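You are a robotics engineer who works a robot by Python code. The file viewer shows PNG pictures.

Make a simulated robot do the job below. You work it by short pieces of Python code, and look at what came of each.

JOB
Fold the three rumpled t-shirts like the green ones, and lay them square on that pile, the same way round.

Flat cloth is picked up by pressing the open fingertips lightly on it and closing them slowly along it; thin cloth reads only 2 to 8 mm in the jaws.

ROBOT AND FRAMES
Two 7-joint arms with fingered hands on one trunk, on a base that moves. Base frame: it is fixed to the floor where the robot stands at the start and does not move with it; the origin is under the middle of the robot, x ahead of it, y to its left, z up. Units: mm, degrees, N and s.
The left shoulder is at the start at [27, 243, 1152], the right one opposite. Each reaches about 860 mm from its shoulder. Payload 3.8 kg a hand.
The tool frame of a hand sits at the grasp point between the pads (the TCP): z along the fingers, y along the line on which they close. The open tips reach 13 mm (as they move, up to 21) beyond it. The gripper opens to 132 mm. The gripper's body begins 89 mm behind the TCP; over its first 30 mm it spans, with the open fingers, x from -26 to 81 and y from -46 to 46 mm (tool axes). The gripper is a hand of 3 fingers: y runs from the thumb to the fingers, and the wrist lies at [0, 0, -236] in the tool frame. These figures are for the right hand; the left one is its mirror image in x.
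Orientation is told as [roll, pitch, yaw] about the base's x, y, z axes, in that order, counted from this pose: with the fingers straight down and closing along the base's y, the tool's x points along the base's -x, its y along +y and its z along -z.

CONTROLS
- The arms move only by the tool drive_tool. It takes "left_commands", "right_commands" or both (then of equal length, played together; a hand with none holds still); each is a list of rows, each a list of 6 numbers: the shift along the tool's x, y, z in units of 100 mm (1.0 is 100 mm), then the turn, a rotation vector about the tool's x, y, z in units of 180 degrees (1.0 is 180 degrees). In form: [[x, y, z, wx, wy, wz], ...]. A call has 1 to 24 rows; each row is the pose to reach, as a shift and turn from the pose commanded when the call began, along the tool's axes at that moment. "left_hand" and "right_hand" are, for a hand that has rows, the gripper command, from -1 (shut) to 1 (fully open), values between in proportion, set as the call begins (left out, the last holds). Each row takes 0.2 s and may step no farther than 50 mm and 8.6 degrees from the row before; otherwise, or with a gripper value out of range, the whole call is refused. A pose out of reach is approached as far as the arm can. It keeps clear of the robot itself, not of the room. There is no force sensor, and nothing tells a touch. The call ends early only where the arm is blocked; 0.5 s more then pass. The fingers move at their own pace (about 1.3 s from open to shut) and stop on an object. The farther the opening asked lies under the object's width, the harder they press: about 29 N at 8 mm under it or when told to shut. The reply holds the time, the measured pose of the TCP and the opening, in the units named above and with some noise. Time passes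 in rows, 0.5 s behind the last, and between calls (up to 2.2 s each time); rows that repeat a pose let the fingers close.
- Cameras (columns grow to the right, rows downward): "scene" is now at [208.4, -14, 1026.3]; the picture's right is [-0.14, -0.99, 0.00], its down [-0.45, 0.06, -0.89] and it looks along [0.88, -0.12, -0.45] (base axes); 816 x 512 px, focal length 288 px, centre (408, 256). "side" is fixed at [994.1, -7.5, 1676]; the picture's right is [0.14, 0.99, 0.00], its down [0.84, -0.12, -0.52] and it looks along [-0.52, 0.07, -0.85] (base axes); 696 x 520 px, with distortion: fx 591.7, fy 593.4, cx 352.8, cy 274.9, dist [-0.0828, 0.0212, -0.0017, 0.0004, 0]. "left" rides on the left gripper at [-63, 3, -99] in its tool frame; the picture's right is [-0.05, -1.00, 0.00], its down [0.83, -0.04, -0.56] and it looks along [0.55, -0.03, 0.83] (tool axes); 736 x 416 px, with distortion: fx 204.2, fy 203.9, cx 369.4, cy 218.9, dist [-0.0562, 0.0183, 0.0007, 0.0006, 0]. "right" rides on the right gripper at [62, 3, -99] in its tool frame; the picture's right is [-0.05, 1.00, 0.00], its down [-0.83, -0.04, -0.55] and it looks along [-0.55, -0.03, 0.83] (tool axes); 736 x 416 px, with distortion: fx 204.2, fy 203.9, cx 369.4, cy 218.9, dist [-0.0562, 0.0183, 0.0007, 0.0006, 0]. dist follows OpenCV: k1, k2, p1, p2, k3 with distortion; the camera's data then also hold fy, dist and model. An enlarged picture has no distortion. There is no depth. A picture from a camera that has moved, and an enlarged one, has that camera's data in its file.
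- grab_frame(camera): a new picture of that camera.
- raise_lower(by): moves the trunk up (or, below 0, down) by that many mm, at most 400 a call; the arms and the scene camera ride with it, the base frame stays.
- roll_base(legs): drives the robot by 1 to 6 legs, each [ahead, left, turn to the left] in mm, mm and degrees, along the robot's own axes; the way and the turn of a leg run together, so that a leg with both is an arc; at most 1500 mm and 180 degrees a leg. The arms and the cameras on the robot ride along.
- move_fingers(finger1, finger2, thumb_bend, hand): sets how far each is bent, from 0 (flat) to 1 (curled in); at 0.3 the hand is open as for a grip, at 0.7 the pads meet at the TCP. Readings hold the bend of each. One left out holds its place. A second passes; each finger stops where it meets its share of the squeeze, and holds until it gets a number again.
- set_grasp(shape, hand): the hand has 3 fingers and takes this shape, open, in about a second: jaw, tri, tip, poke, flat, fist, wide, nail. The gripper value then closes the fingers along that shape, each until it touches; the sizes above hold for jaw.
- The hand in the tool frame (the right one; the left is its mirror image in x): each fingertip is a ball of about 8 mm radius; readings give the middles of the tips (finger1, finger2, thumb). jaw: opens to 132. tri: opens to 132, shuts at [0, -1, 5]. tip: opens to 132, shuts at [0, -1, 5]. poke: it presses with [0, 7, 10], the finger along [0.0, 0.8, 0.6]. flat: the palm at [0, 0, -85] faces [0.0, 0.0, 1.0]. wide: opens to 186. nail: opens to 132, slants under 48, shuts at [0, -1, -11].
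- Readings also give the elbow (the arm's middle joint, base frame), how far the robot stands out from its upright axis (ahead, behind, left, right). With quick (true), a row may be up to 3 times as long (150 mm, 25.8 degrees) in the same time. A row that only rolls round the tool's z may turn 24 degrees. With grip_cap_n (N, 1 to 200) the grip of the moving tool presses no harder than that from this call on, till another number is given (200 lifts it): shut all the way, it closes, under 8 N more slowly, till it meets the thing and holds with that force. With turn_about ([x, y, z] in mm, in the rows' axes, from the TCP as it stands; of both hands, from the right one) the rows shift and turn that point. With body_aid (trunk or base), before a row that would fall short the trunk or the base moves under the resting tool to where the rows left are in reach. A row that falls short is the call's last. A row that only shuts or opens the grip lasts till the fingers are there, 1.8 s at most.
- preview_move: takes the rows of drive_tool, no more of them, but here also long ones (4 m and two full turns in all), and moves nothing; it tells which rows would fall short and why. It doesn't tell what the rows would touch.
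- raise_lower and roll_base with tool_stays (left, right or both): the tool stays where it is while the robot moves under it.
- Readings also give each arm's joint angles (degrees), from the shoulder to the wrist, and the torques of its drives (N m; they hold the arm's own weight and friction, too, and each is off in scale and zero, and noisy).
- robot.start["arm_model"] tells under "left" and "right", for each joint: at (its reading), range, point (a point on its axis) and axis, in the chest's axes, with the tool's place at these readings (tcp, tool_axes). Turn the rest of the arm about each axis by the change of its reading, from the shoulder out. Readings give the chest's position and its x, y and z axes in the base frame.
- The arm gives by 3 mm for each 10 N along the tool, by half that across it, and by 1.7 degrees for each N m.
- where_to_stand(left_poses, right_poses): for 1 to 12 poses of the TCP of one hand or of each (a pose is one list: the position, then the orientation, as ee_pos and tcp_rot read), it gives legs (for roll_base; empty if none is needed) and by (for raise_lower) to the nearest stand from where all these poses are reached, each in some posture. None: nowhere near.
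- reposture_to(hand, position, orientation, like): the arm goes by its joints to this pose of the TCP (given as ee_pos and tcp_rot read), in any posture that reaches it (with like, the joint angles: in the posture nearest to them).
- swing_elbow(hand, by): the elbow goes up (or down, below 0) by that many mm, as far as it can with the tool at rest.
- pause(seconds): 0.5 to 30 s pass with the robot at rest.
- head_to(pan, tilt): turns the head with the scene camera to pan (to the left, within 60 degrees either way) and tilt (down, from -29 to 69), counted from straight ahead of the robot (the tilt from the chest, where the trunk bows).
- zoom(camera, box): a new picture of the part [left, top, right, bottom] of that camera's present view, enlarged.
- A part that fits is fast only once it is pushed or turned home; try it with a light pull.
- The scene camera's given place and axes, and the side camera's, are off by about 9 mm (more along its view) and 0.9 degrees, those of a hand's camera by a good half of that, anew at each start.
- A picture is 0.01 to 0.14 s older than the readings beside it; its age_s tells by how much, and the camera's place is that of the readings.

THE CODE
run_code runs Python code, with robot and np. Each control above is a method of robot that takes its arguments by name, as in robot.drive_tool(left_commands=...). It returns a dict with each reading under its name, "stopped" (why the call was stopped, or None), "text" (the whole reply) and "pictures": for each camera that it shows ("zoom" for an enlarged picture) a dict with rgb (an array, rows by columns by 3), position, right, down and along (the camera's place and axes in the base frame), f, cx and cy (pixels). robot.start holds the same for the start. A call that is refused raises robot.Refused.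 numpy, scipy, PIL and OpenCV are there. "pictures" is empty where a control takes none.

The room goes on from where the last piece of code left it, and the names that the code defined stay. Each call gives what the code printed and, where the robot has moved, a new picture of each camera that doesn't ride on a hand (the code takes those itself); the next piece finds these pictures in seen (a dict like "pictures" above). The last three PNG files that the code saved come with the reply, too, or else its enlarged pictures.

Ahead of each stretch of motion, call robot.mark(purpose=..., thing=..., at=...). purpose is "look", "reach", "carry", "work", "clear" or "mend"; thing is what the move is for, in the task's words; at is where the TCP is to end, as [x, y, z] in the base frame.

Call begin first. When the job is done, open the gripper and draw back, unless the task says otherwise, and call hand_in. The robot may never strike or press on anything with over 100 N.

Request:
begin()

```text
The code runs in /workdir/runs/start0.
t: 0.0
left_ee_pos: [243.9, 242.3, 1093.6]
left_tcp_rot: [0.0, 0.0, 0.1]
left_grip_width: 132.1
left_shape: jaw
left_bend: [0.3, 0.3, 0.3]
left_fingertips: [[-12.6, 74.0, 4.3], [11.8, 74.4, 4.7], [-0.4, -75.4, 3.6]]
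left_joint angles: [1.8, 123.3, 47.2, 137.5, -46.2, 84.6, -26.2]
left_joint torques: [4.25, 6.32, 3.83, -3.6, 0.0, -0.02, -0.04]
left_elbow: [93.6, 499.0, 1341.2]
right_ee_pos: [392.1, -197.0, 1093.8]
right_tcp_rot: [-0.1, 0.1, 0.0]
right_grip_width: 131.9
right_shape: jaw
right_bend: [0.3, 0.3, 0.3]
right_fingertips: [[11.9, 74.4, 5.1], [-13.0, 74.1, 4.6], [0.0, -74.9, 4.1]]
right_joint angles: [96.9, 69.8, -48.2, 115.8, 109.2, -108.4, -17.4]
right_joint torques: [11.74, 3.76, 5.24, -1.19, 0.14, 0.12, 0.11]
right_elbow: [282.7, -456.4, 1228.4]
trunk travel left (down, up): [-452.0, 29.0]
robot x, y, heading: [-3.3, 1.5, -0.0]
stands out: [439.0, 280.0, 574.0, 525.0]
chest position: [7.8, -0.1, 1158.6]
chest axes: [[0.9676, 0.0, -0.2523], [0.0, 1.0, 0.0], [0.2523, 0.0, 0.9676]]
head pan, tilt: [-7.8, 26.9]
at 0 s; pictures: scene, side
```

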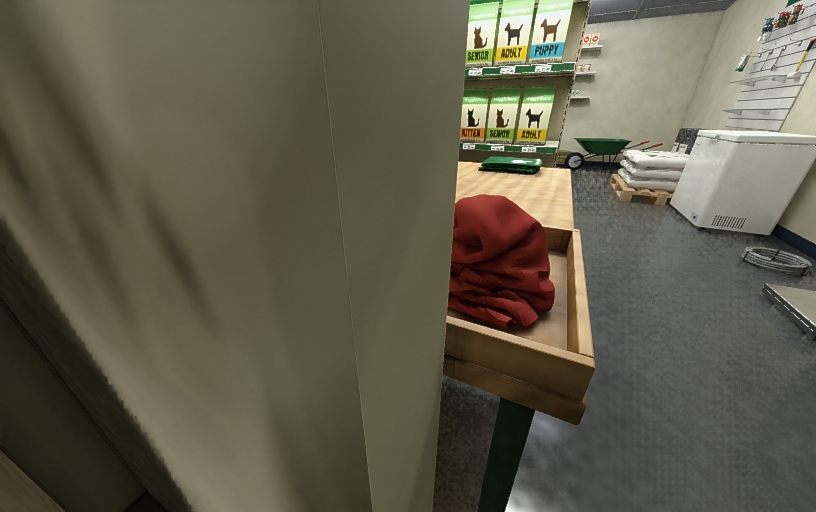

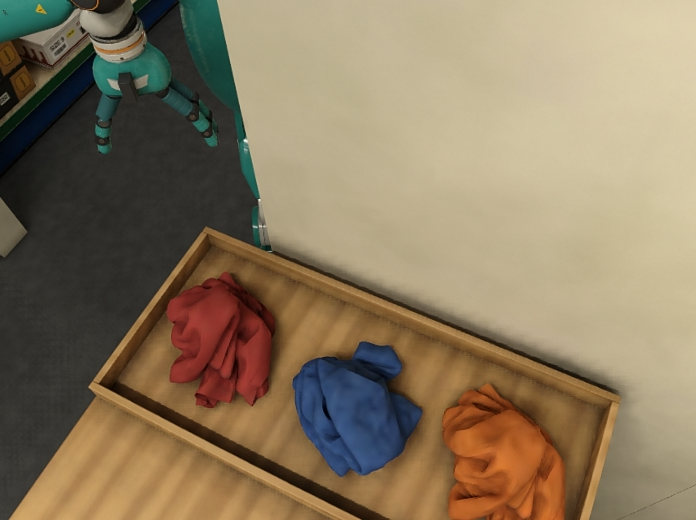

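```python
import json, os
from PIL import Image
print({k:(v if k not in('pictures','arm_model','text') else '...') for k,v in robot.start.items()})
print(robot.start['arm_model'])
for k,p in robot.start['pictures'].items():
    print(k,{a:b for a,b in p.items() if a!='rgb'})
def save(p,name): Image.fromarray(p['rgb']).save(name+'.png')
for c in ['left','right']:
    r=robot.grab_frame(camera=c)
    p=r['pictures'][c]; save(p,c); print({a:b for a,b in p.items() if a!='rgb'})
print([m for m in dir(robot) if not m.startswith('_')])
```

```text
{'stopped': None, 'text': '...', 't': 0.0, 'left_ee_pos': [243.9, 242.3, 1093.6], 'left_tcp_rot': [0.0, 0.0, 0.1], 'left_grip_width': 132.1, 'left_shape': 'jaw', 'left_bend': [0.3, 0.3, 0.3], 'left_fingertips': [[-12.6, 74.0, 4.3], [11.8, 74.4, 4.7], [-0.4, -75.4, 3.6]], 'left_joint angles': [1.8, 123.3, 47.2, 137.5, -46.2, 84.6, -26.2], 'left_joint torques': [4.25, 6.32, 3.83, -3.6, 0.0, -0.02, -0.04], 'left_elbow': [93.6, 499.0, 1341.2], 'right_ee_pos': [392.1, -197.0, 1093.8], 'right_tcp_rot': [-0.1, 0.1, 0.0], 'right_grip_width': 131.9, 'right_shape': 'jaw', 'right_bend': [0.3, 0.3, 0.3], 'right_fingertips': [[11.9, 74.4, 5.1], [-13.0, 74.1, 4.6], [0.0, -74.9, 4.1]], 'right_joint angles': [96.9, 69.8, -48.2, 115.8, 109.2, -108.4, -17.4], 'right_joint torques': [11.74, 3.76, 5.24, -1.19, 0.14, 0.12, 0.11], 'right_elbow': [282.7, -456.4, 1228.4], 'trunk travel left (down, up)': [-452.0, 29.0], 'robot x, y, heading': [-3.3, 1.5, -0.0], 'stands out': [439.0, 280.0, 574.0, 525.0], 'chest position': [7.8, -0.1, 1158.6], 'chest axes': [[0.9676, 0.0, -0.2523], [0.0, 1.0, 0.0], [0.2523, 0.0, 0.9676]], 'head pan, tilt': [-7.8, 26.9], 'pictures': '...', 'arm_model': '...'}
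{'left': {'at': [1.77, 123.35, 47.19, 137.55, -46.21, 84.61, -26.17], 'range': [[-66.0, 170.0], [-23.0, 147.0], [-147.0, 147.0], [2.0, 144.0], [-164.0, 164.0], [-115.0, 115.0], [-172.0, 172.0]], 'point': [[20.0, 173.9, 0.0], [20.6, 242.9, 0.0], [19.8, 323.7, 53.2], [37.3, 500.1, 195.9], [94.3, 422.8, 222.7], [185.4, 242.2, 227.1], [199.4, 242.1, 173.9]], 'axis': [[0.0, -0.9553, -0.2955], [0.9995, -0.0091, 0.0295], [0.0086, -0.8354, -0.5496], [0.7535, 0.3668, -0.5457], [-0.4501, 0.8927, -0.0214], [0.8674, 0.4428, 0.2271], [-0.2535, 0.0005, 0.9673]], 'slides': [False, False, False, False, False, False, False], 'tcp': [245.3, 242.1, -1.6], 'tool_axes': [[-0.9673, -0.002, -0.2535], [-0.0018, 1.0, -0.001], [0.2535, -0.0005, -0.9673]]}, 'right': {'at': [96.92, 69.85, -48.22, 115.82, 109.2, -108.38, -17.36], 'range': [[-66.0, 170.0], [-23.0, 147.0], [-147.0, 147.0], [2.0, 144.0], [-164.0, 164.0], [-115.0, 115.0], [-172.0, 172.0]], 'point': [[20.0, -173.9, 0.0], [40.3, -236.2, 21.8], [98.5, -307.5, 51.3], [249.4, -454.9, 136.8], [290.6, -380.0, 188.2], [330.1, -196.7, 264.5], [344.0, -196.7, 211.3]], 'axis': [[0.0, -0.9553, 0.2955], [0.1205, -0.2934, -0.9484], [0.6022, -0.7379, 0.3048], [-0.6157, -0.1862, 0.7656], [0.1952, 0.9054, 0.3772], [0.9234, -0.2992, 0.2404], [0.2521, 0.0005, -0.9677]], 'slides': [False, False, False, False, False, False, False], 'tcp': [389.7, -196.6, 35.8], 'tool_axes': [[-0.9677, 0.0008, -0.2521], [0.0007, 1.0, 0.0007], [0.2521, 0.0005, -0.9677]]}}
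scene {'position': array([ 208.4,  -14. , 1026.3]), 'right': array([-0.1358, -0.9907,  0.    ]), 'down': array([-0.4489,  0.0615, -0.8915]), 'along': array([ 0.8832, -0.121 , -0.4531]), 'f': 288.1, 'cx': 408.0, 'cy': 256.0, 'age_s': 0.031}
right {'position': array([ 330.8, -192.1, 1192.1]), 'right': array([0.0524, 0.9986, 0.    ]), 'down': array([ 0.8309, -0.0436,  0.5547]), 'along': array([ 0.554 , -0.0291, -0.8321]), 'f': 204.2, 'cx': 369.4, 'cy': 218.9, 'fy': 203.9, 'dist': array([-0.0562,  0.0183,  0.0007,  0.0006,  0.    ]), 'model': 'radial', 'age_s': 0.044}
left {'position': array([ 307.2,  246.5, 1192.2]), 'right': array([ 0.0535, -0.9985,  0.0011]), 'down': array([-0.8311, -0.0438,  0.5544]), 'along': array([-0.5536, -0.0306, -0.8323]), 'f': 204.2, 'cx': 369.4, 'cy': 218.9, 'fy': 203.9, 'dist': array([-0.0562,  0.0183,  0.0007,  0.0006,  0.    ]), 'model': 'radial', 'age_s': 0.045}
side {'position': array([ 994.1,   -7.5, 1676. ]), 'right': array([0.1388, 0.9903, 0.    ]), 'down': array([ 0.8429, -0.1181, -0.5249]), 'along': array([-0.5198,  0.0728, -0.8512]), 'f': 591.7, 'cx': 352.8, 'cy': 274.9, 'fy': 593.4, 'dist': array([-0.0828,  0.0212, -0.0017,  0.0004,  0.    ]), 'model': 'radial', 'age_s': 0.096}
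{'position': array([ 307.2,  246.5, 1192.2]), 'right': array([ 0.0535, -0.9985,  0.0011]), 'down': array([-0.8311, -0.0438,  0.5544]), 'along': array([-0.5536, -0.0306, -0.8323]), 'f': 204.2, 'cx': 369.4, 'cy': 218.9, 'fy': 203.9, 'dist': array([-0.0562,  0.0183,  0.0007,  0.0006,  0.    ]), 'model': 'radial', 'age_s': 0.045}
{'position': array([ 330.8, -192.1, 1192.1]), 'right': array([0.0524, 0.9986, 0.    ]), 'down': array([ 0.8309, -0.0436,  0.5547]), 'along': array([ 0.554 , -0.0291, -0.8321]), 'f': 204.2, 'cx': 369.4, 'cy': 218.9, 'fy': 203.9, 'dist': array([-0.0562,  0.0183,  0.0007,  0.0006,  0.    ]), 'model': 'radial', 'age_s': 0.044}
['Refused', 'start']
at 0 s; pictures: left.png, right.png
```

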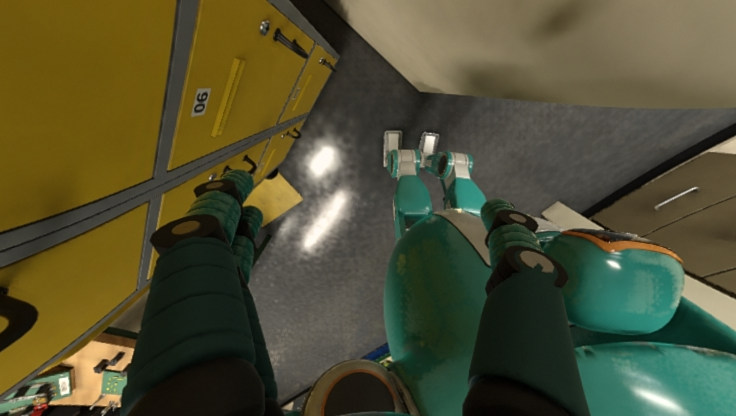

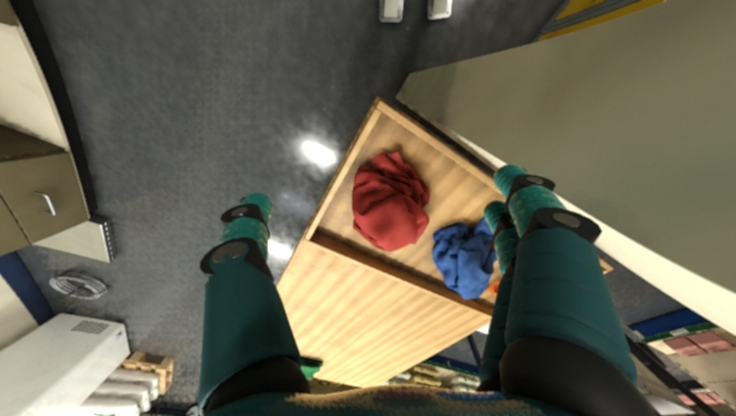

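```python
import cv2
from scipy.spatial.transform import Rotation as Rot
np.set_printoptions(precision=1,suppress=True,linewidth=160)
def K_of(p): return np.array([[p['f'],0,p['cx']],[0,p.get('fy',p['f']),p['cy']],[0,0,1.]])
def Rc(p): return np.array([p['right'],p['down'],p['along']]).T
def ray(p,uv):
    uv=np.array(uv,float).reshape(-1,1,2)
    d=p.get('dist',None)
    n=cv2.undistortPointsIter(uv,K_of(p),np.zeros(5) if d is None else np.array(d,float),None,None,(3,50,1e-9)).reshape(-1,2)
    v=np.c_[n,np.ones(len(n))]@Rc(p).T
    return v/np.linalg.norm(v,axis=1,keepdims=True)
def onz(p,uv,z):
    v=ray(p,uv); o=np.array(p['position'])
    r=o+v*((z-o[2])/v[:,2:3])
    return r[0] if np.ndim(uv)==1 else r
def proj(p,X):
    X=np.array(X,float).reshape(-1,3)
    c=(X-np.array(p['position']))@Rc(p)
    d=p.get('dist',None)
    uv,_=cv2.projectPoints(c,np.zeros(3),np.zeros(3),K_of(p),np.zeros(5) if d is None else np.array(d,float))
    return uv.reshape(-1,2)
def tri(obs):
    A=np.zeros((3,3));b=np.zeros(3)
    for p,uv in obs:
        v=ray(p,uv)[0];M=np.eye(3)-np.outer(v,v);A+=M;b+=M@np.array(p['position'])
    X=np.linalg.solve(A,b)
    return X,[float(np.linalg.norm(proj(p,X)[0]-uv).round(1)) for p,uv in obs]
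S0=robot.start['pictures']
sc,sd,rh,lh=S0['scene'],S0['side'],S0['right'],S0['left']
print('tray near-right top',tri([(sc,(594,362)),(sd,(206,228)),(rh,(378,98))]))
print('tray far-right top',tri([(sc,(579,230)),(sd,(89,386)),(rh,(305,239))]))
z=robot.zoom(camera='scene',box=[450,130,590,220])['pictures']['zoom'];save(z,'z1')
z=robot.zoom(camera='right',box=[260,260,500,400])['pictures']['zoom'];save(z,'z2')
print(z['rgb'].shape)
```

```text
tray near-right top (array([ 351. , -180. ,  845.1]), [5.1, 2.9, 3.2])
tray far-right top (array([ 619.3, -358.5,  839.1]), [4.4, 2.7, 3.5])
(416, 736, 3)
at 0 s; pictures: z1.png, z2.png
```

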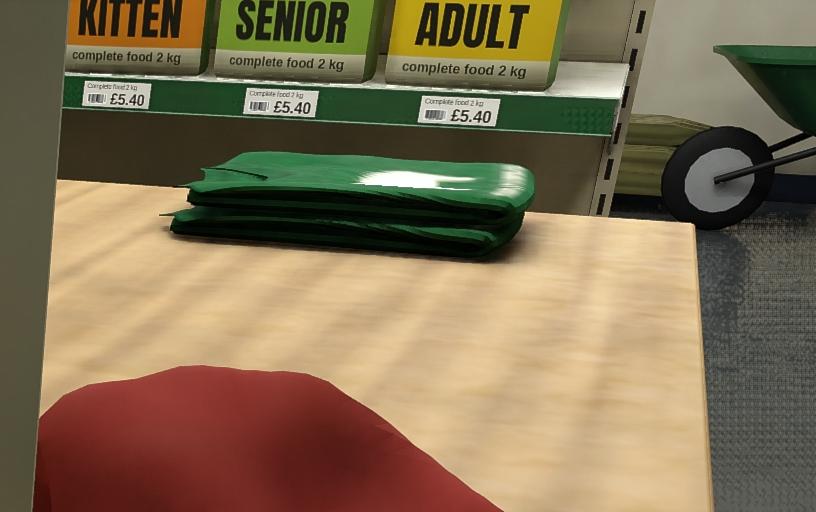

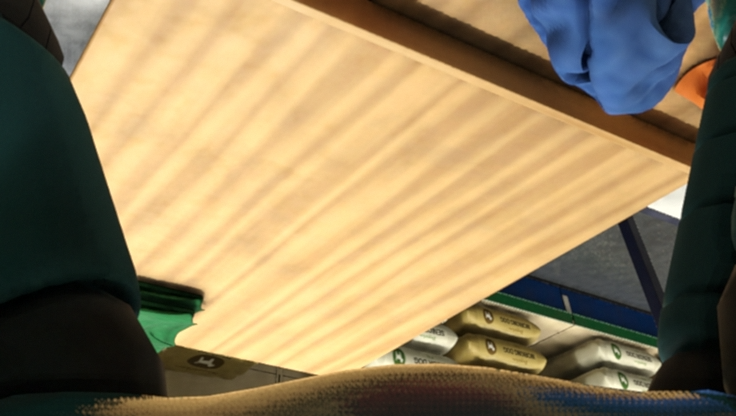

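```python
def ortho(p,z,x0,x1,y0,y1,s):
    # plan: up = +x, left = +y
    xs=np.arange(x1,x0,-s);ys=np.arange(y1,y0,-s)
    X,Y=np.meshgrid(xs,ys,indexing='ij')
    P=np.c_[X.ravel(),Y.ravel(),np.full(X.size,z)]
    c=(P-np.array(p['position']))@Rc(p)
    n=c[:,:2]/np.maximum(c[:,2:3],1e-6)
    r2=(n**2).sum(1); d=p.get('dist',None)
    if d is not None:
        k1,k2,p1,p2,k3=d
        f=1+k1*r2+k2*r2**2
        n=np.c_[n[:,0]*f+2*p1*n[:,0]*n[:,1]+p2*(r2+2*n[:,0]**2),n[:,1]*f+p1*(r2+2*n[:,1]**2)+2*p2*n[:,0]*n[:,1]]
    u=n[:,0]*p['f']+p['cx'];v=n[:,1]*p.get('fy',p['f'])+p['cy']
    u[c[:,2]<=1]=-1
    u=np.clip(u,-5,5000);v=np.clip(v,-5,5000)
    return cv2.remap(p['rgb'],u.reshape(X.shape).astype(np.float32),v.reshape(X.shape).astype(np.float32),cv2.INTER_LINEAR)
def grid(im,x0,x1,y0,y1,s,step):
    im=im.copy()
    for x in np.arange(np.ceil(x0/step)*step,x1,step):
        r=int((x1-x)/s);cv2.line(im,(0,r),(im.shape[1],r),(255,255,0),1);cv2.putText(im,str(int(x)),(2,r-2),0,0.4,(255,255,255),1)
    for y in np.arange(np.ceil(y0/step)*step,y1,step):
        c=int((y1-y)/s);cv2.line(im,(c,0),(c,im.shape[0]),(255,255,0),1);cv2.putText(im,str(int(y)),(c+2,12),0,0.4,(255,255,255),1)
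    return im
B=(-1500,3000,-3000,1500,6)
ims=[grid(ortho(p,0,*B),*B,500) for p in (sc,rh,lh,sd)]
Image.fromarray(np.hstack(ims[:2])).save('a.png');Image.fromarray(np.hstack(ims[2:])).save('b.png')
B=(0,2200,-1200,800,4)
ims=[grid(ortho(p,790,*B),*B,200) for p in (sc,rh,sd)]
Image.fromarray(np.hstack(ims)).save('c.png')
```

```text
at 0 s; pictures: a.png, b.png, c.png
```

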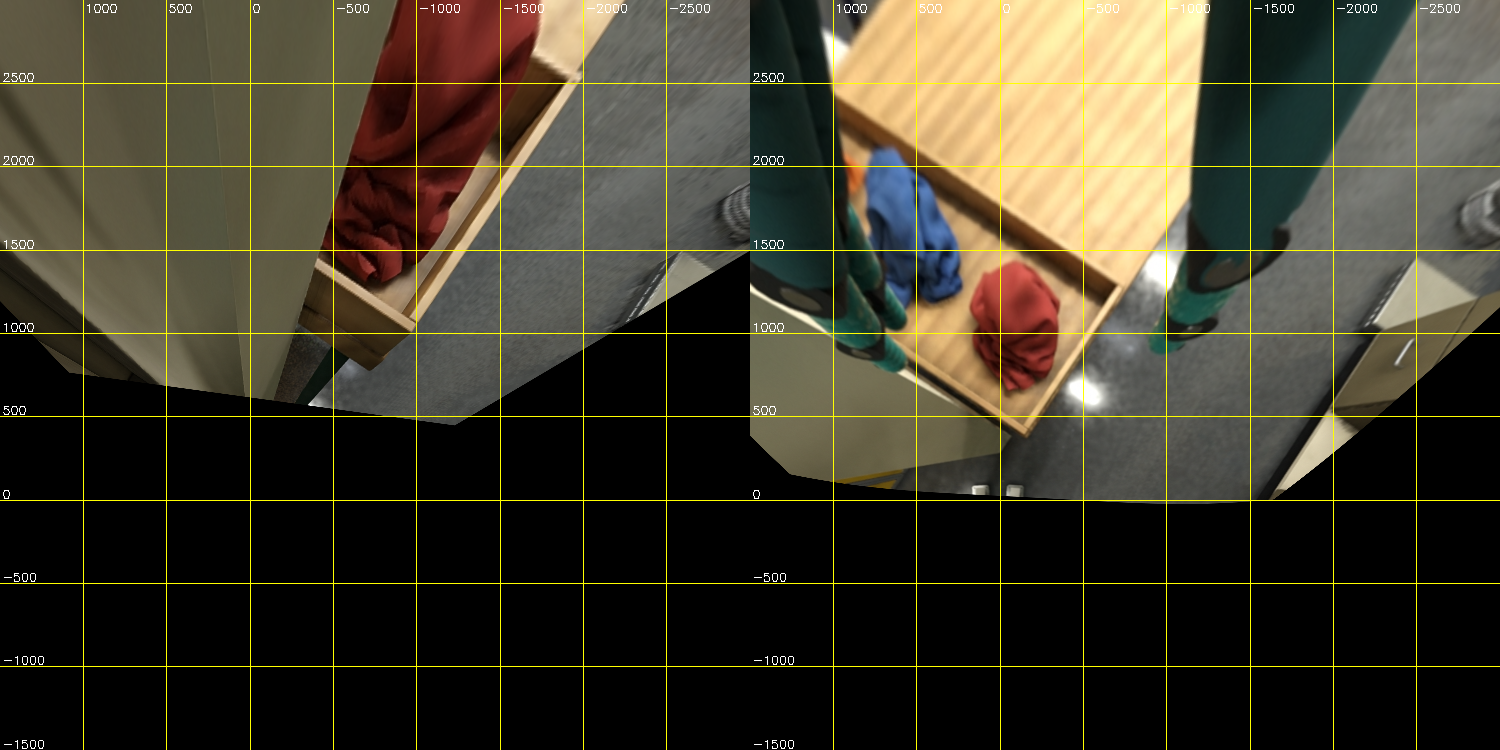

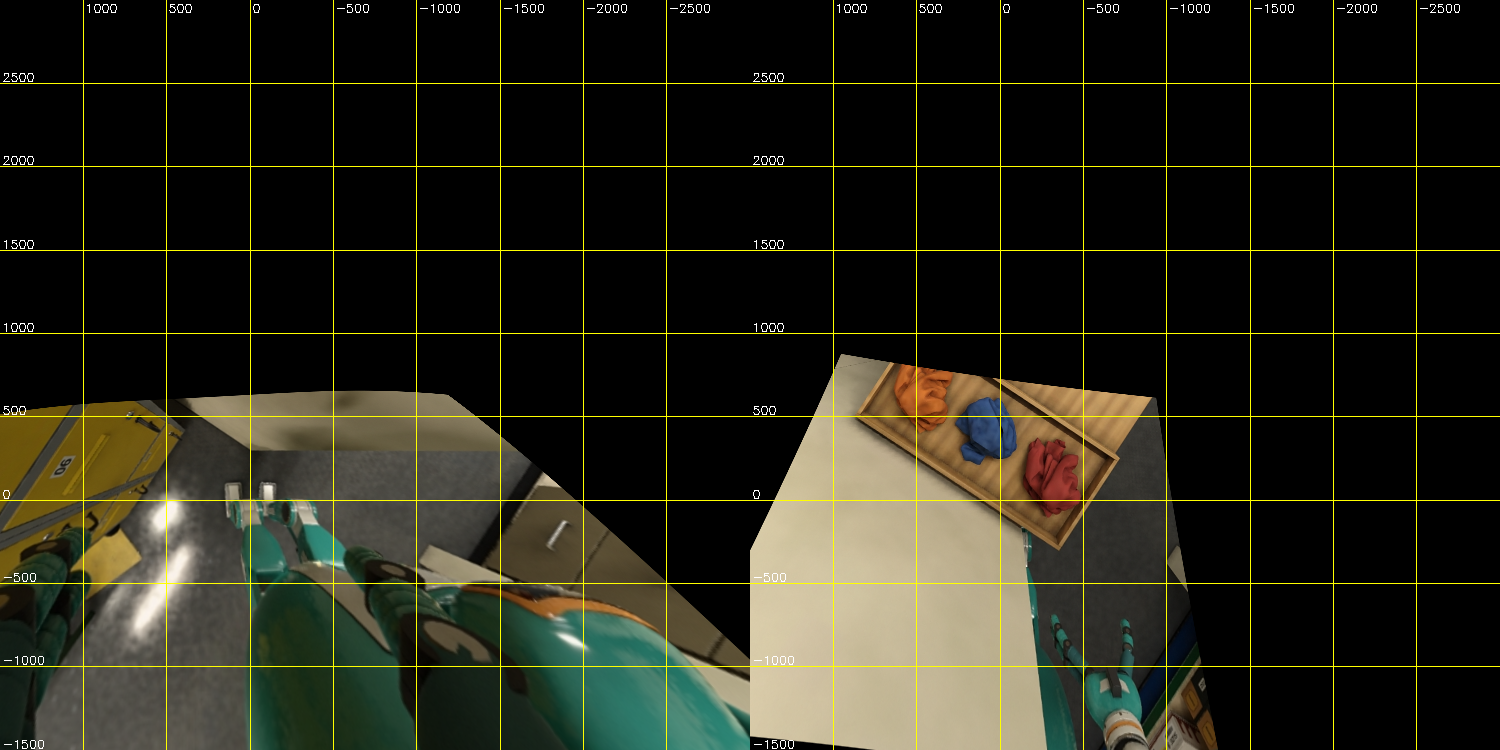

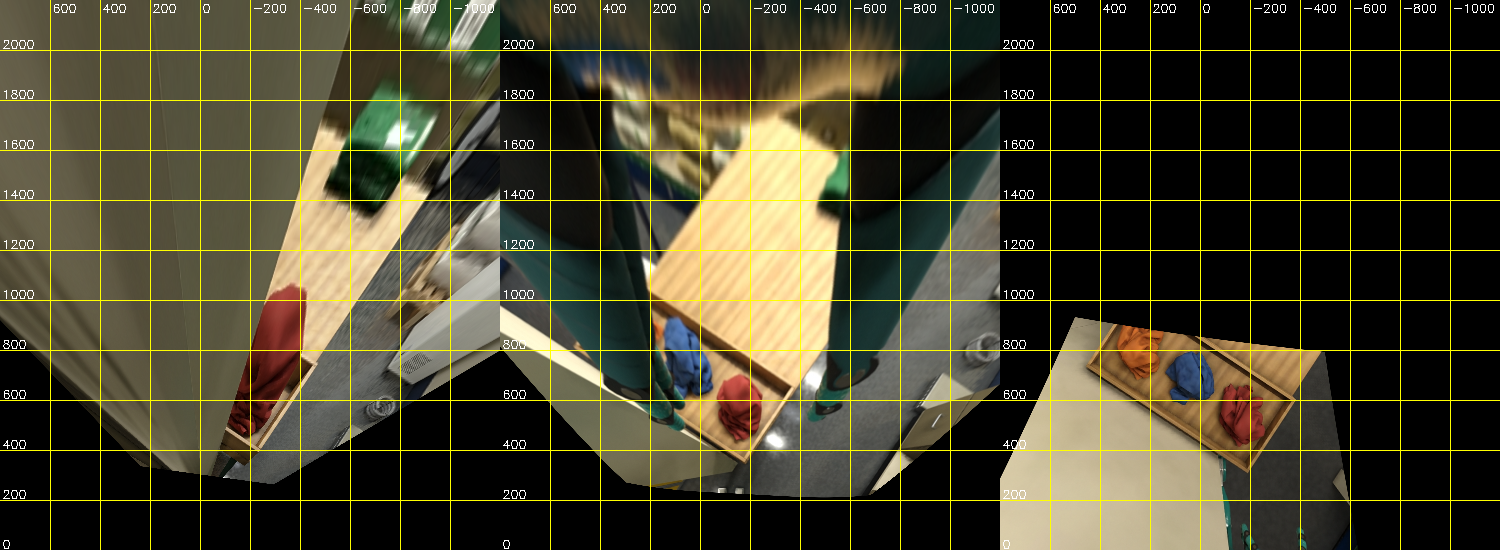

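```python
for nm,uv in [('far right corner scene',(571,169)),('edge',(573.5,226))]:
    for z in (780,790,800): print(nm,z,onz(sc,uv,z))
print('tray corners side',onz(sd,[(206,228),(89,386),(619,397)],842))
print('table edge side',onz(sd,[(95,398),(12,519)],790))
print('partition floor',onz(rh,[(410,73),(396,97)],0),onz(lh,[(420,91),(340,20)],0))
th=np.radians(56.4)
eX=np.array([np.cos(th),np.sin(th)]);eY=np.array([-np.sin(th),np.cos(th)])
O=np.array([351,-180.])
def twist_to(p0,h0,p1,h1):
    d=np.array(p1,float)-np.array(p0,float);a=np.radians(h0);w=np.radians(h1-h0)
    db=np.array([np.cos(a)*d[0]+np.sin(a)*d[1],-np.sin(a)*d[0]+np.cos(a)*d[1]])
    if abs(w)<1e-6: return [db[0],db[1],0]
    V=np.array([[np.sin(w),-(1-np.cos(w))],[1-np.cos(w),np.sin(w)]])/w
    v=np.linalg.solve(V,db);return [v[0],v[1],h1-h0]
def simleg(p,h,leg,n=30):
    out=[]
    p=np.array(p,float)
    for i in range(n):
        a=np.radians(h+leg[2]/n/2)
        p=p+np.array([[np.cos(a),-np.sin(a)],[np.sin(a),np.cos(a)]])@np.array(leg[:2])/n;h+=leg[2]/n;out.append((p.copy(),h))
    return out
p1=np.array([-215,-330.]);p2=O-330*eX-710*eY
l1=twist_to((-3,1.5),0,p1,0);l2=twist_to(p1,0,p2,56.4);print(l1,l2,p2)
pts={'Lhand':(330,242),'Lthumb':(260,160),'Lfing':(270,325),'Lelb':(94,574),'Rhand':(439,-197),'Rf':(420,-115),'Relb':(283,-525),'head':(250,0),'back':(-280,0)}
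path=simleg((-3,1.5),0,l1);path+=simleg(p1,0,l2)
for k,q in pts.items():
    T=[]
    for p,h in path:
        a=np.radians(h);w=p+np.array([[np.cos(a),-np.sin(a)],[np.sin(a),np.cos(a)]])@np.array(q)
        T.append([(w-O)@eX,(w-O)@eY])
    T=np.array(T)
    dx=np.maximum(110-T[:,0],0);dy=np.maximum(np.maximum(5-T[:,1],T[:,1]-160),0)
    print(k,'partition clearance',np.hypot(dx,dy).min().round(),'min X',T[:,0].min().round())
print([np.round([(p-O)@eX,(p-O)@eY]) for p,h in path[::6]])
```

```text
far right corner scene 780 [1470.  -951.7  780. ]
far right corner scene 790 [1418.8 -913.6  790. ]
far right corner scene 800 [1367.6 -875.6  800. ]
edge 780 [ 790.8 -490.2  780. ]
edge 790 [ 767.2 -470.8  790. ]
edge 800 [ 743.5 -451.5  800. ]
tray corners side [[ 354.  -177.4  842. ]
 [ 624.7 -358.4  842. ]
 [ 752.4  428.3  842. ]]
table edge side [[ 623.4 -368.9  790. ]
 [ 795.9 -478.8  790. ]]
partition floor [[285.7   6.6   0. ]
 [385.7 -59.7   0. ]] [[301.1  -9.8   0. ]
 [549.6 386.9   0. ]]
[np.float64(-212.0), np.float64(-331.5), 0] [np.float64(639.9056939014505), np.float64(-955.0294279987247), 56.4] [ 759.8 -847.8]
Lhand partition clearance 90.0 min X -119.0
Lthumb partition clearance 105.0 min X -223.0
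Lfing partition clearance 186.0 min X -132.0
Lelb partition clearance 306.0 min X -239.0
Rhand partition clearance 123.0 min X -359.0
Rf partition clearance 39.0 min X -302.0
Relb partition clearance 469.0 min X -719.0
head partition clearance 40.0 min X -330.0
back partition clearance 569.0 min X -769.0
[array([-58., 395.]), array([-137.,  394.]), array([-215.,  392.]), array([-294.,  391.]), array([-373.,  390.]), array([-452.,  353.]), array([-512.,  131.]), array([-527.,  -98.]), array([-497., -326.]), array([-423., -543.])]
at 0 s; pictures: none, as the robot has not moved
```

```python
KEYS=['t','left_ee_pos','left_tcp_rot','left_grip_width','right_ee_pos','right_tcp_rot','right_grip_width','robot x, y, heading','chest position','stopped']
ST={}
def show(r,keys=KEYS):
    ST.update({k:v for k,v in r.items() if k not in('pictures','text')})
    print({k:r.get(k) for k in keys})
p1=np.array([-265,-320.])
l1=twist_to((-3,1.5),0,p1,0);l2=twist_to(p1,0,p2,56.4)
e=p2+392*eX-197*eY
robot.mark(purpose='reach',thing='table with the t-shirts',at=[float(e[0]),float(e[1]),1094])
r=robot.roll_base(legs=[[float(x) for x in l1],[float(x) for x in l2]])
print(r['text']);show(r)
```

```text
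t: 12.1
left_ee_pos: [693.9, -507.9, 1094.4]
left_tcp_rot: [0.0, -0.1, 55.7]
left_grip_width: 132.1
left_shape: jaw
left_bend: [0.3, 0.3, 0.3]
left_fingertips: [[-12.6, 74.0, 4.3], [11.8, 74.4, 4.7], [-0.4, -75.4, 3.6]]
left_joint angles: [1.8, 123.4, 47.2, 137.6, -46.2, 84.6, -26.2]
left_joint torques: [4.31, 5.75, 3.84, -3.44, 0.01, 0.03, -0.04]
left_elbow: [395.6, -487.2, 1339.4]
right_ee_pos: [1139.7, -633.2, 1094.9]
right_tcp_rot: [0.0, 0.1, 55.5]
right_grip_width: 131.9
right_shape: jaw
right_bend: [0.3, 0.3, 0.3]
right_fingertips: [[11.9, 74.4, 5.1], [-13.0, 74.1, 4.6], [0.0, -74.9, 4.1]]
right_joint angles: [96.9, 69.8, -48.2, 115.8, 109.2, -108.4, -17.4]
right_joint torques: [11.73, 3.89, 5.3, -1.16, 0.14, 0.1, 0.11]
right_elbow: [1290.7, -871.8, 1228.8]
trunk travel left (down, up): [-452.0, 29.0]
robot x, y, heading: [756.1, -847.1, 55.7]
stands out: [439.0, 280.0, 574.0, 525.0]
chest position: [759.7, -839.3, 1157.6]
chest axes: [[0.5474, 0.7979, -0.2525], [-0.8246, 0.5657, -0.0001], [0.1427, 0.2082, 0.9676]]
head pan, tilt: [-7.8, 26.9]
cut short: leg 2
{'t': 12.1, 'left_ee_pos': [693.9, -507.9, 1094.4], 'left_tcp_rot': [0.0, -0.1, 55.7], 'left_grip_width': 132.1, 'right_ee_pos': [1139.7, -633.2, 1094.9], 'right_tcp_rot': [0.0, 0.1, 55.5], 'right_grip_width': 131.9, 'robot x, y, heading': [756.1, -847.1, 55.7], 'chest position': [759.7, -839.3, 1157.6], 'stopped': None}
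at 12 s; pictures: scene, side
```

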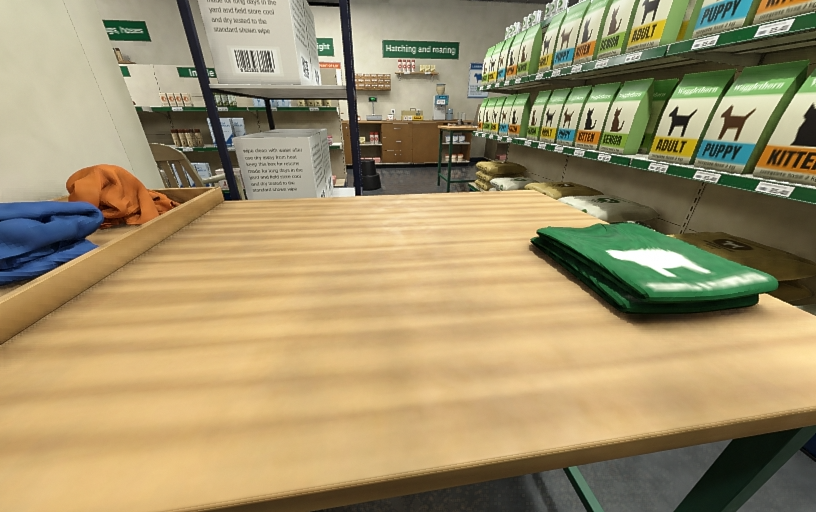

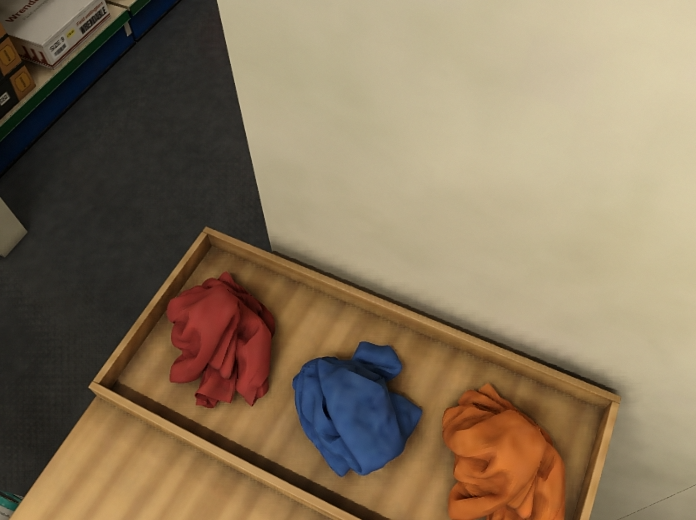

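```python
print(l1,l2)
def grab(c):
    return robot.grab_frame(camera=c)['pictures'][c]
def zoom(c,box):
    return robot.zoom(camera=c,box=[float(b) for b in box])['pictures']['zoom']
sc1=seen['scene'];rh1=grab('right');lh1=grab('left')
print({a:b for a,b in sc1.items() if a!='rgb'})
save(rh1,'right');save(lh1,'left')
zp1=zoom('scene',[515,170,795,345]);save(zp1,'z1')
```

```text
[np.float64(-262.0), np.float64(-321.5), 0] [np.float64(680.8797221285778), np.float64(-988.817741795395), 56.4]
{'position': array([ 884.3, -681.6, 1026.3]), 'right': array([ 0.7, -0.7,  0. ]), 'down': array([-0.3, -0.3, -0.9]), 'along': array([ 0.6,  0.7, -0.5]), 'f': 288.1, 'cx': 408.0, 'cy': 256.0, 'age_s': 0.037}
at 12 s; pictures: right.png, left.png, z1.png
```

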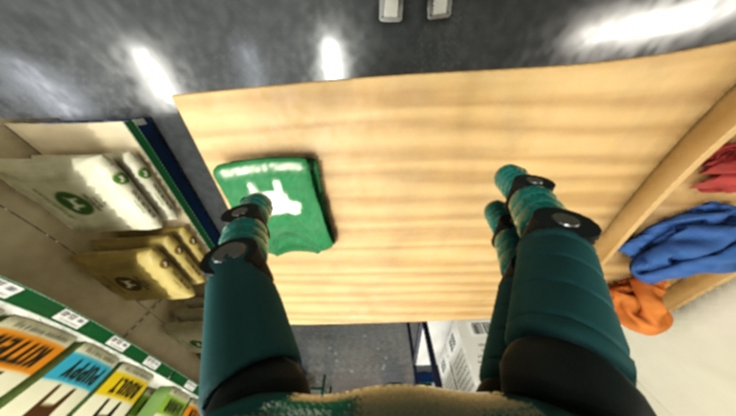

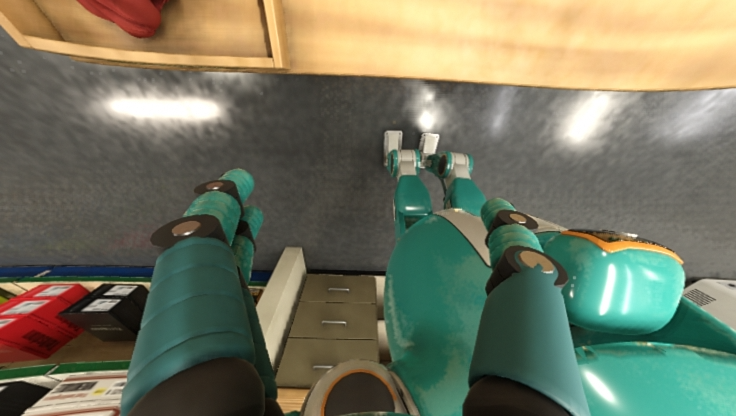

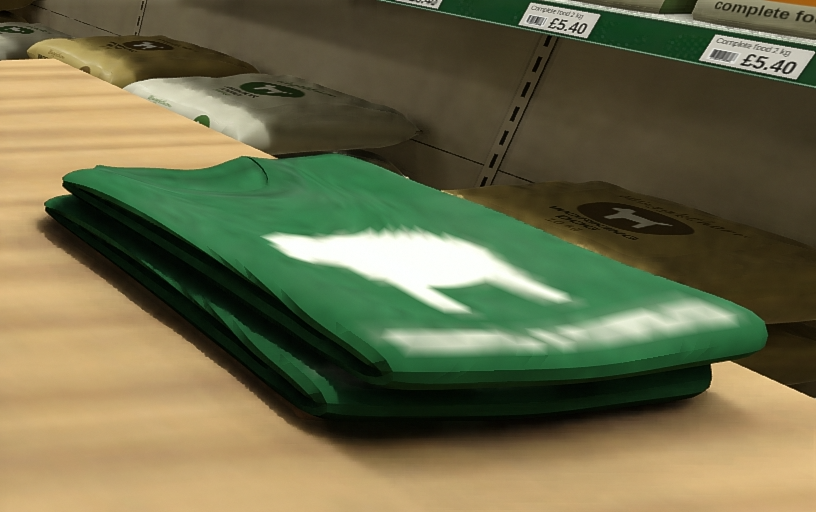

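```python
zp2=zoom('right',[150,80,410,300]);save(zp2,'z2')
zp3=zoom('scene',[520,205,660,295]);save(zp3,'z3')
def big(p,box,s=4,name='crop'):
    l,t,r_,b=box;im=cv2.resize(p['rgb'][t:b,l:r_],None,fx=s,fy=s,interpolation=cv2.INTER_CUBIC);Image.fromarray(im).save(name+'.png')
print('table near-right corner',tri([(sc,(571,169)),(rh1,(173,95))]))
print('tray near corner by table',tri([(sd,(89,386)),(lh1,(283,71))]))
print('tray far corner top',tri([(sc1,(220,187.5))]+[(rh,(496,304))]))
# table frame
def T2B(P):
    P=np.array(P,float);o=P.copy();o[...,:2]=O+P[...,0:1]*eX+P[...,1:2]*eY;return o
def B2T(P):
    P=np.array(P,float);o=P.copy();d=P[...,:2]-O;o[...,0]=d@eX;o[...,1]=d@eY;return o
for z in (770,780,790):
    print(z,'scene near edge',B2T(onz(sc1,[(170,511),(500,457),(815,406)],z))[:,0],'far',B2T(onz(sc1,[(222,201),(535,190)],z))[:,:2].ravel(),'rh near',B2T(onz(rh1,[(173,95),(400,74),(700,48)],z))[:,:2].ravel(),'rh far',B2T(onz(rh1,[(290,324),(480,320)],z))[:,0],'lh',B2T(onz(lh1,[(290,72),(500,86),(700,88)],z))[:,0])
```

```text
table near-right corner (array([1368.6, -876.2,  799.8]), [0.1, 0.1])
tray near corner by table (array([ 622.5, -366.1,  825. ]), [3.4, 3.4])
tray far corner top (array([1011.6,  224.2,  807.1]), [14.1, 12.3])
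770 scene near edge [ 3.   1.4 -1. ] far [  840.6  -277.1   822.  -1324.6] rh near [  -17.7 -1258.1   -16.1  -846.6   -10.3  -374.8] rh far [750.  778.1] lh [-2.1 -6.9 -3. ]
780 scene near edge [-1.9 -3.4 -5.7] far [  803.   -294.5   785.2 -1301.1] rh near [  -17.3 -1249.6   -15.8  -847.9   -10.1  -387.3] rh far [732.2 759.7] lh [-2.5 -7.2 -3.4]
790 scene near edge [ -6.8  -8.2 -10.5] far [  765.4  -311.8   748.3 -1277.6] rh near [  -17.  -1241.2   -15.4  -849.2    -9.9  -399.8] rh far [714.4 741.2] lh [-2.9 -7.5 -3.7]
at 12 s; pictures: z2.png, z3.png
```

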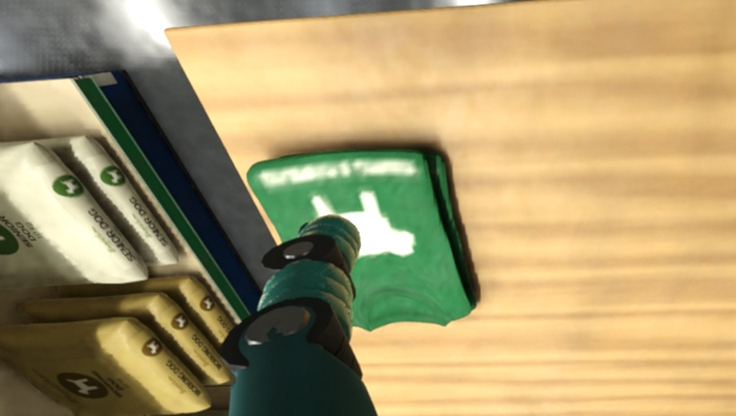

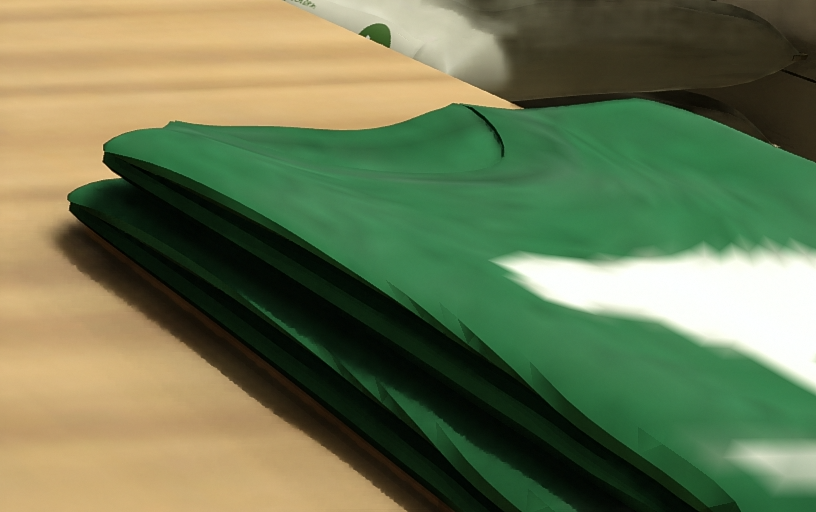

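```python
RT=np.array([[eX[0],eY[0],0],[eX[1],eY[1],0],[0,0,1.]])  # table->base rotation
def camT(p):
    q=dict(p);q['position']=B2T(p['position'])
    for k in('right','down','along'): q[k]=RT.T@np.array(p[k])
    return q
B=(-100,850,-1350,100,1.6)
a=grid(ortho(camT(sc1),795,*B),*B,100);b=grid(ortho(camT(rh1),795,*B),*B,100)
Image.fromarray(np.vstack([a,b])).save('a.png')
pairs={'near-left':((385,374),(436,154)),'near-right':((764,325),(250,168)),'far-left':((64,180),(472,308)),'collar L':((98,166),(446,325)),'collar R':((248,156),(369,330)),'dog nose':((263,237),(411,254)),'front foot':((470,312),(366,192)),'hind foot':((568,301),(316,197))}
for k,(u,v) in pairs.items():
    print(k,tri([(camT(zp1),u),(camT(zp2),v)]))
```

```text
near-left (array([   92.3, -1005.4,   849.6]), [21.3, 7.1])
near-right (array([   95.6, -1183.2,   849.8]), [12.8, 4.2])
far-left (array([  289.3, -1002.3,   844.5]), [1.8, 0.8])
collar L (array([  318.6, -1042.3,   840. ]), [2.9, 1.3])
collar R (array([  318.9, -1143.9,   840.9]), [4.1, 1.8])
dog nose (array([  205.1, -1057.3,   845.1]), [5.4, 2.1])
front foot (array([  126.9, -1083.2,   847.2]), [14.7, 5.1])
hind foot (array([  129.5, -1135.5,   846. ]), [13.6, 4.7])
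at 12 s; pictures: a.png
```

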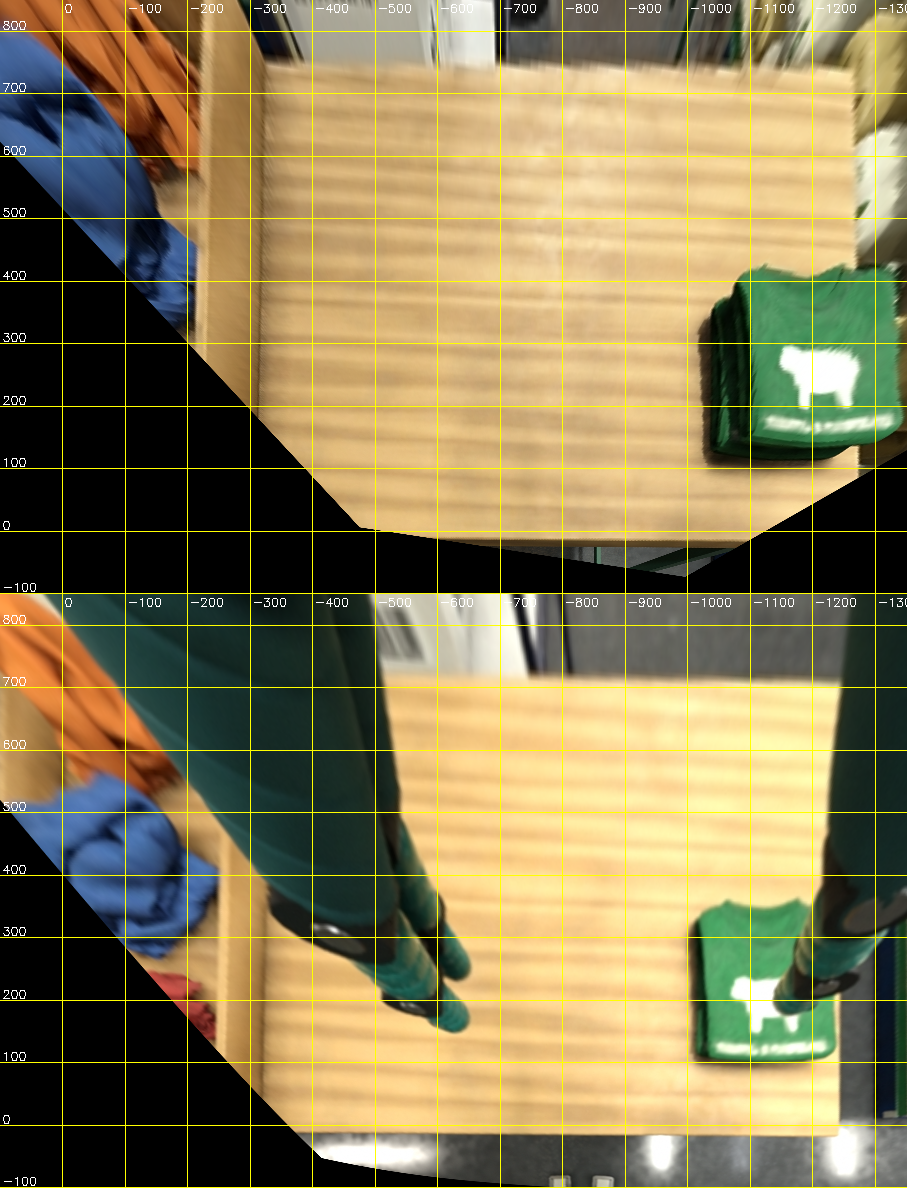

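```python
import time
zr=zoom('side',[130,262,330,412]);save(zr,'z1')
zb=zoom('side',[260,332,460,482]);save(zb,'z2')
zo=zoom('side',[405,372,603,520]);save(zo,'z3')
```

```text
at 12 s; pictures: z1.png, z2.png, z3.png
```

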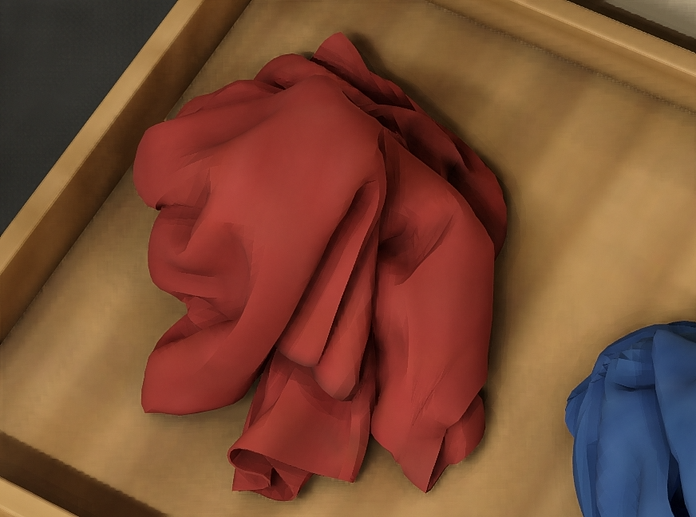

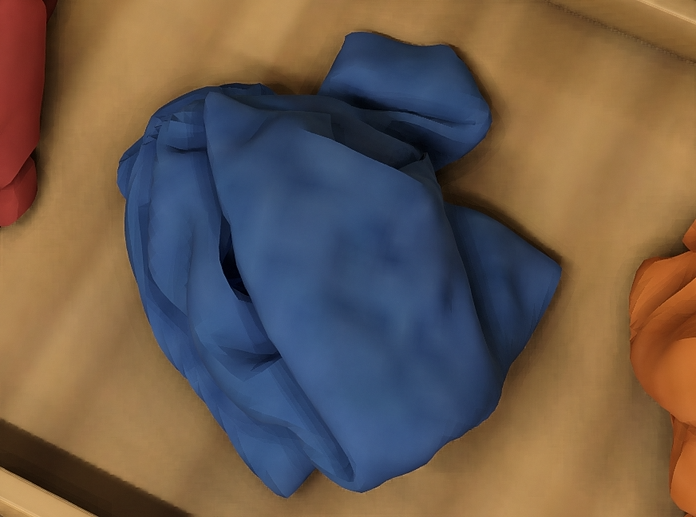

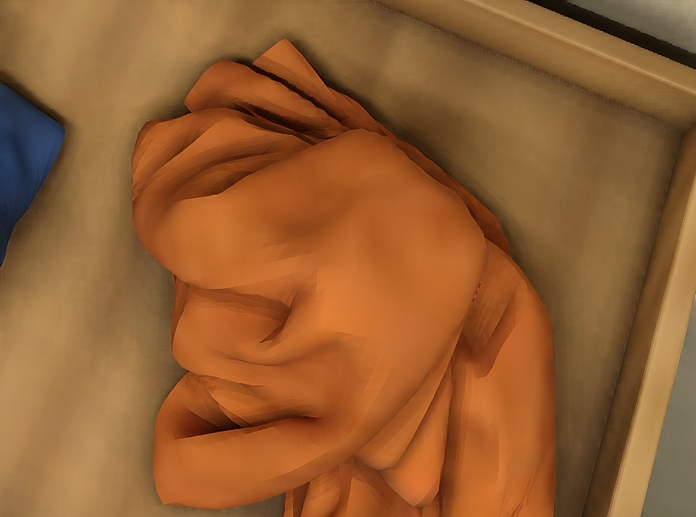

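```python
from scipy.optimize import least_squares
AM=robot.start['arm_model']
R0=np.diag([-1.,1,-1])
def rpy2R(rpy): return Rot.from_euler('xyz',rpy,degrees=True).as_matrix()@R0
def R2rpy(R): return Rot.from_matrix(R@R0.T).as_euler('xyz',degrees=True)
def rod(a,t):
    K=np.array([[0,-a[2],a[1]],[a[2],0,-a[0]],[-a[1],a[0],0]]);return np.eye(3)+np.sin(t)*K+(1-np.cos(t))*K@K
_M={h:dict(at=np.array(AM[h]['at']),pt=np.array(AM[h]['point']),ax=np.array(AM[h]['axis'])/np.linalg.norm(AM[h]['axis'],axis=1,keepdims=True),tcp=np.array(AM[h]['tcp']),R=np.array(AM[h]['tool_axes']).T,rg=np.array(AM[h]['range'])) for h in AM}
def fk(h,q,full=False):
    m=_M[h];R=np.eye(3);t=np.zeros(3);P=[];A=[]
    for i in range(7):
        P.append(R@m['pt'][i]+t);A.append(R@m['ax'][i])
        Ri=rod(m['ax'][i],np.radians(q[i]-m['at'][i]));ti=m['pt'][i]-Ri@m['pt'][i]
        t=R@ti+t;R=R@Ri
    if full: return R@m['tcp']+t,R@m['R'],np.array(P),np.array(A)
    return R@m['tcp']+t,R@m['R']
def chestT(st=None):
    st=st or ST
    return B2T(st['chest position']),RT.T@np.array(st['chest axes']).T
def meas(h,st=None):
    st=st or ST
    return B2T(st[h+'_ee_pos']),RT.T@rpy2R(st[h+'_tcp_rot'])
for h in('left','right'):
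    p,R=fk(h,ST[h+'_joint angles']);c,C=chestT();print(c+C@p,meas(h)[0],R2rpy(C@R),R2rpy(meas(h)[1]))
print(chestT(),B2T([*ST['robot x, y, heading'][:2],0]))
print(robot.preview_move(left_commands=[[0,0,0,0,0,0.5],[0,0,0,0,0,0.99]])['text'])
print(robot.preview_move(left_commands=[[0,0,0,0,0,-0.5],[0,0,0,0,0,-0.99]])['text'])
```

```text
[ -82.7 -466.8 1094. ] [ -83.4 -467.1 1094.4] [ 0.  -0.1 -0.8] [ 0.  -0.1 -0.7]
[  60.2 -907.4 1093.8] [  59.  -907.7 1094.9] [ 0.   0.  -0.8] [-0.   0.1 -0.9]
(array([-323. , -705.3, 1157.6]), array([[ 1. ,  0. ,  0.3],
       [-0. ,  1. , -0. ],
       [-0.3, -0. ,  1. ]])) [-331.5 -706.6    0. ]
left hand would fall short: row 2 (row 2: joint 1, 7 at its end (1 is at the shoulder); short by 1.0 mm and 22.0 degrees; another posture of the arm reaches the last pose; with body_aid the robot looks for a place from which the rows are in reach)
left fingertips at the last pose, as now bent (base frame): [[749.0, -557.0, 1089.0], [762.0, -537.0, 1089.0], [630.0, -467.0, 1090.0]]
every row is in reach
left fingertips at the last pose, as now bent (base frame): [[746.0, -561.0, 1089.0], [760.0, -541.0, 1089.0], [633.0, -463.0, 1090.0]]
at 12 s; pictures: scene, side
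```

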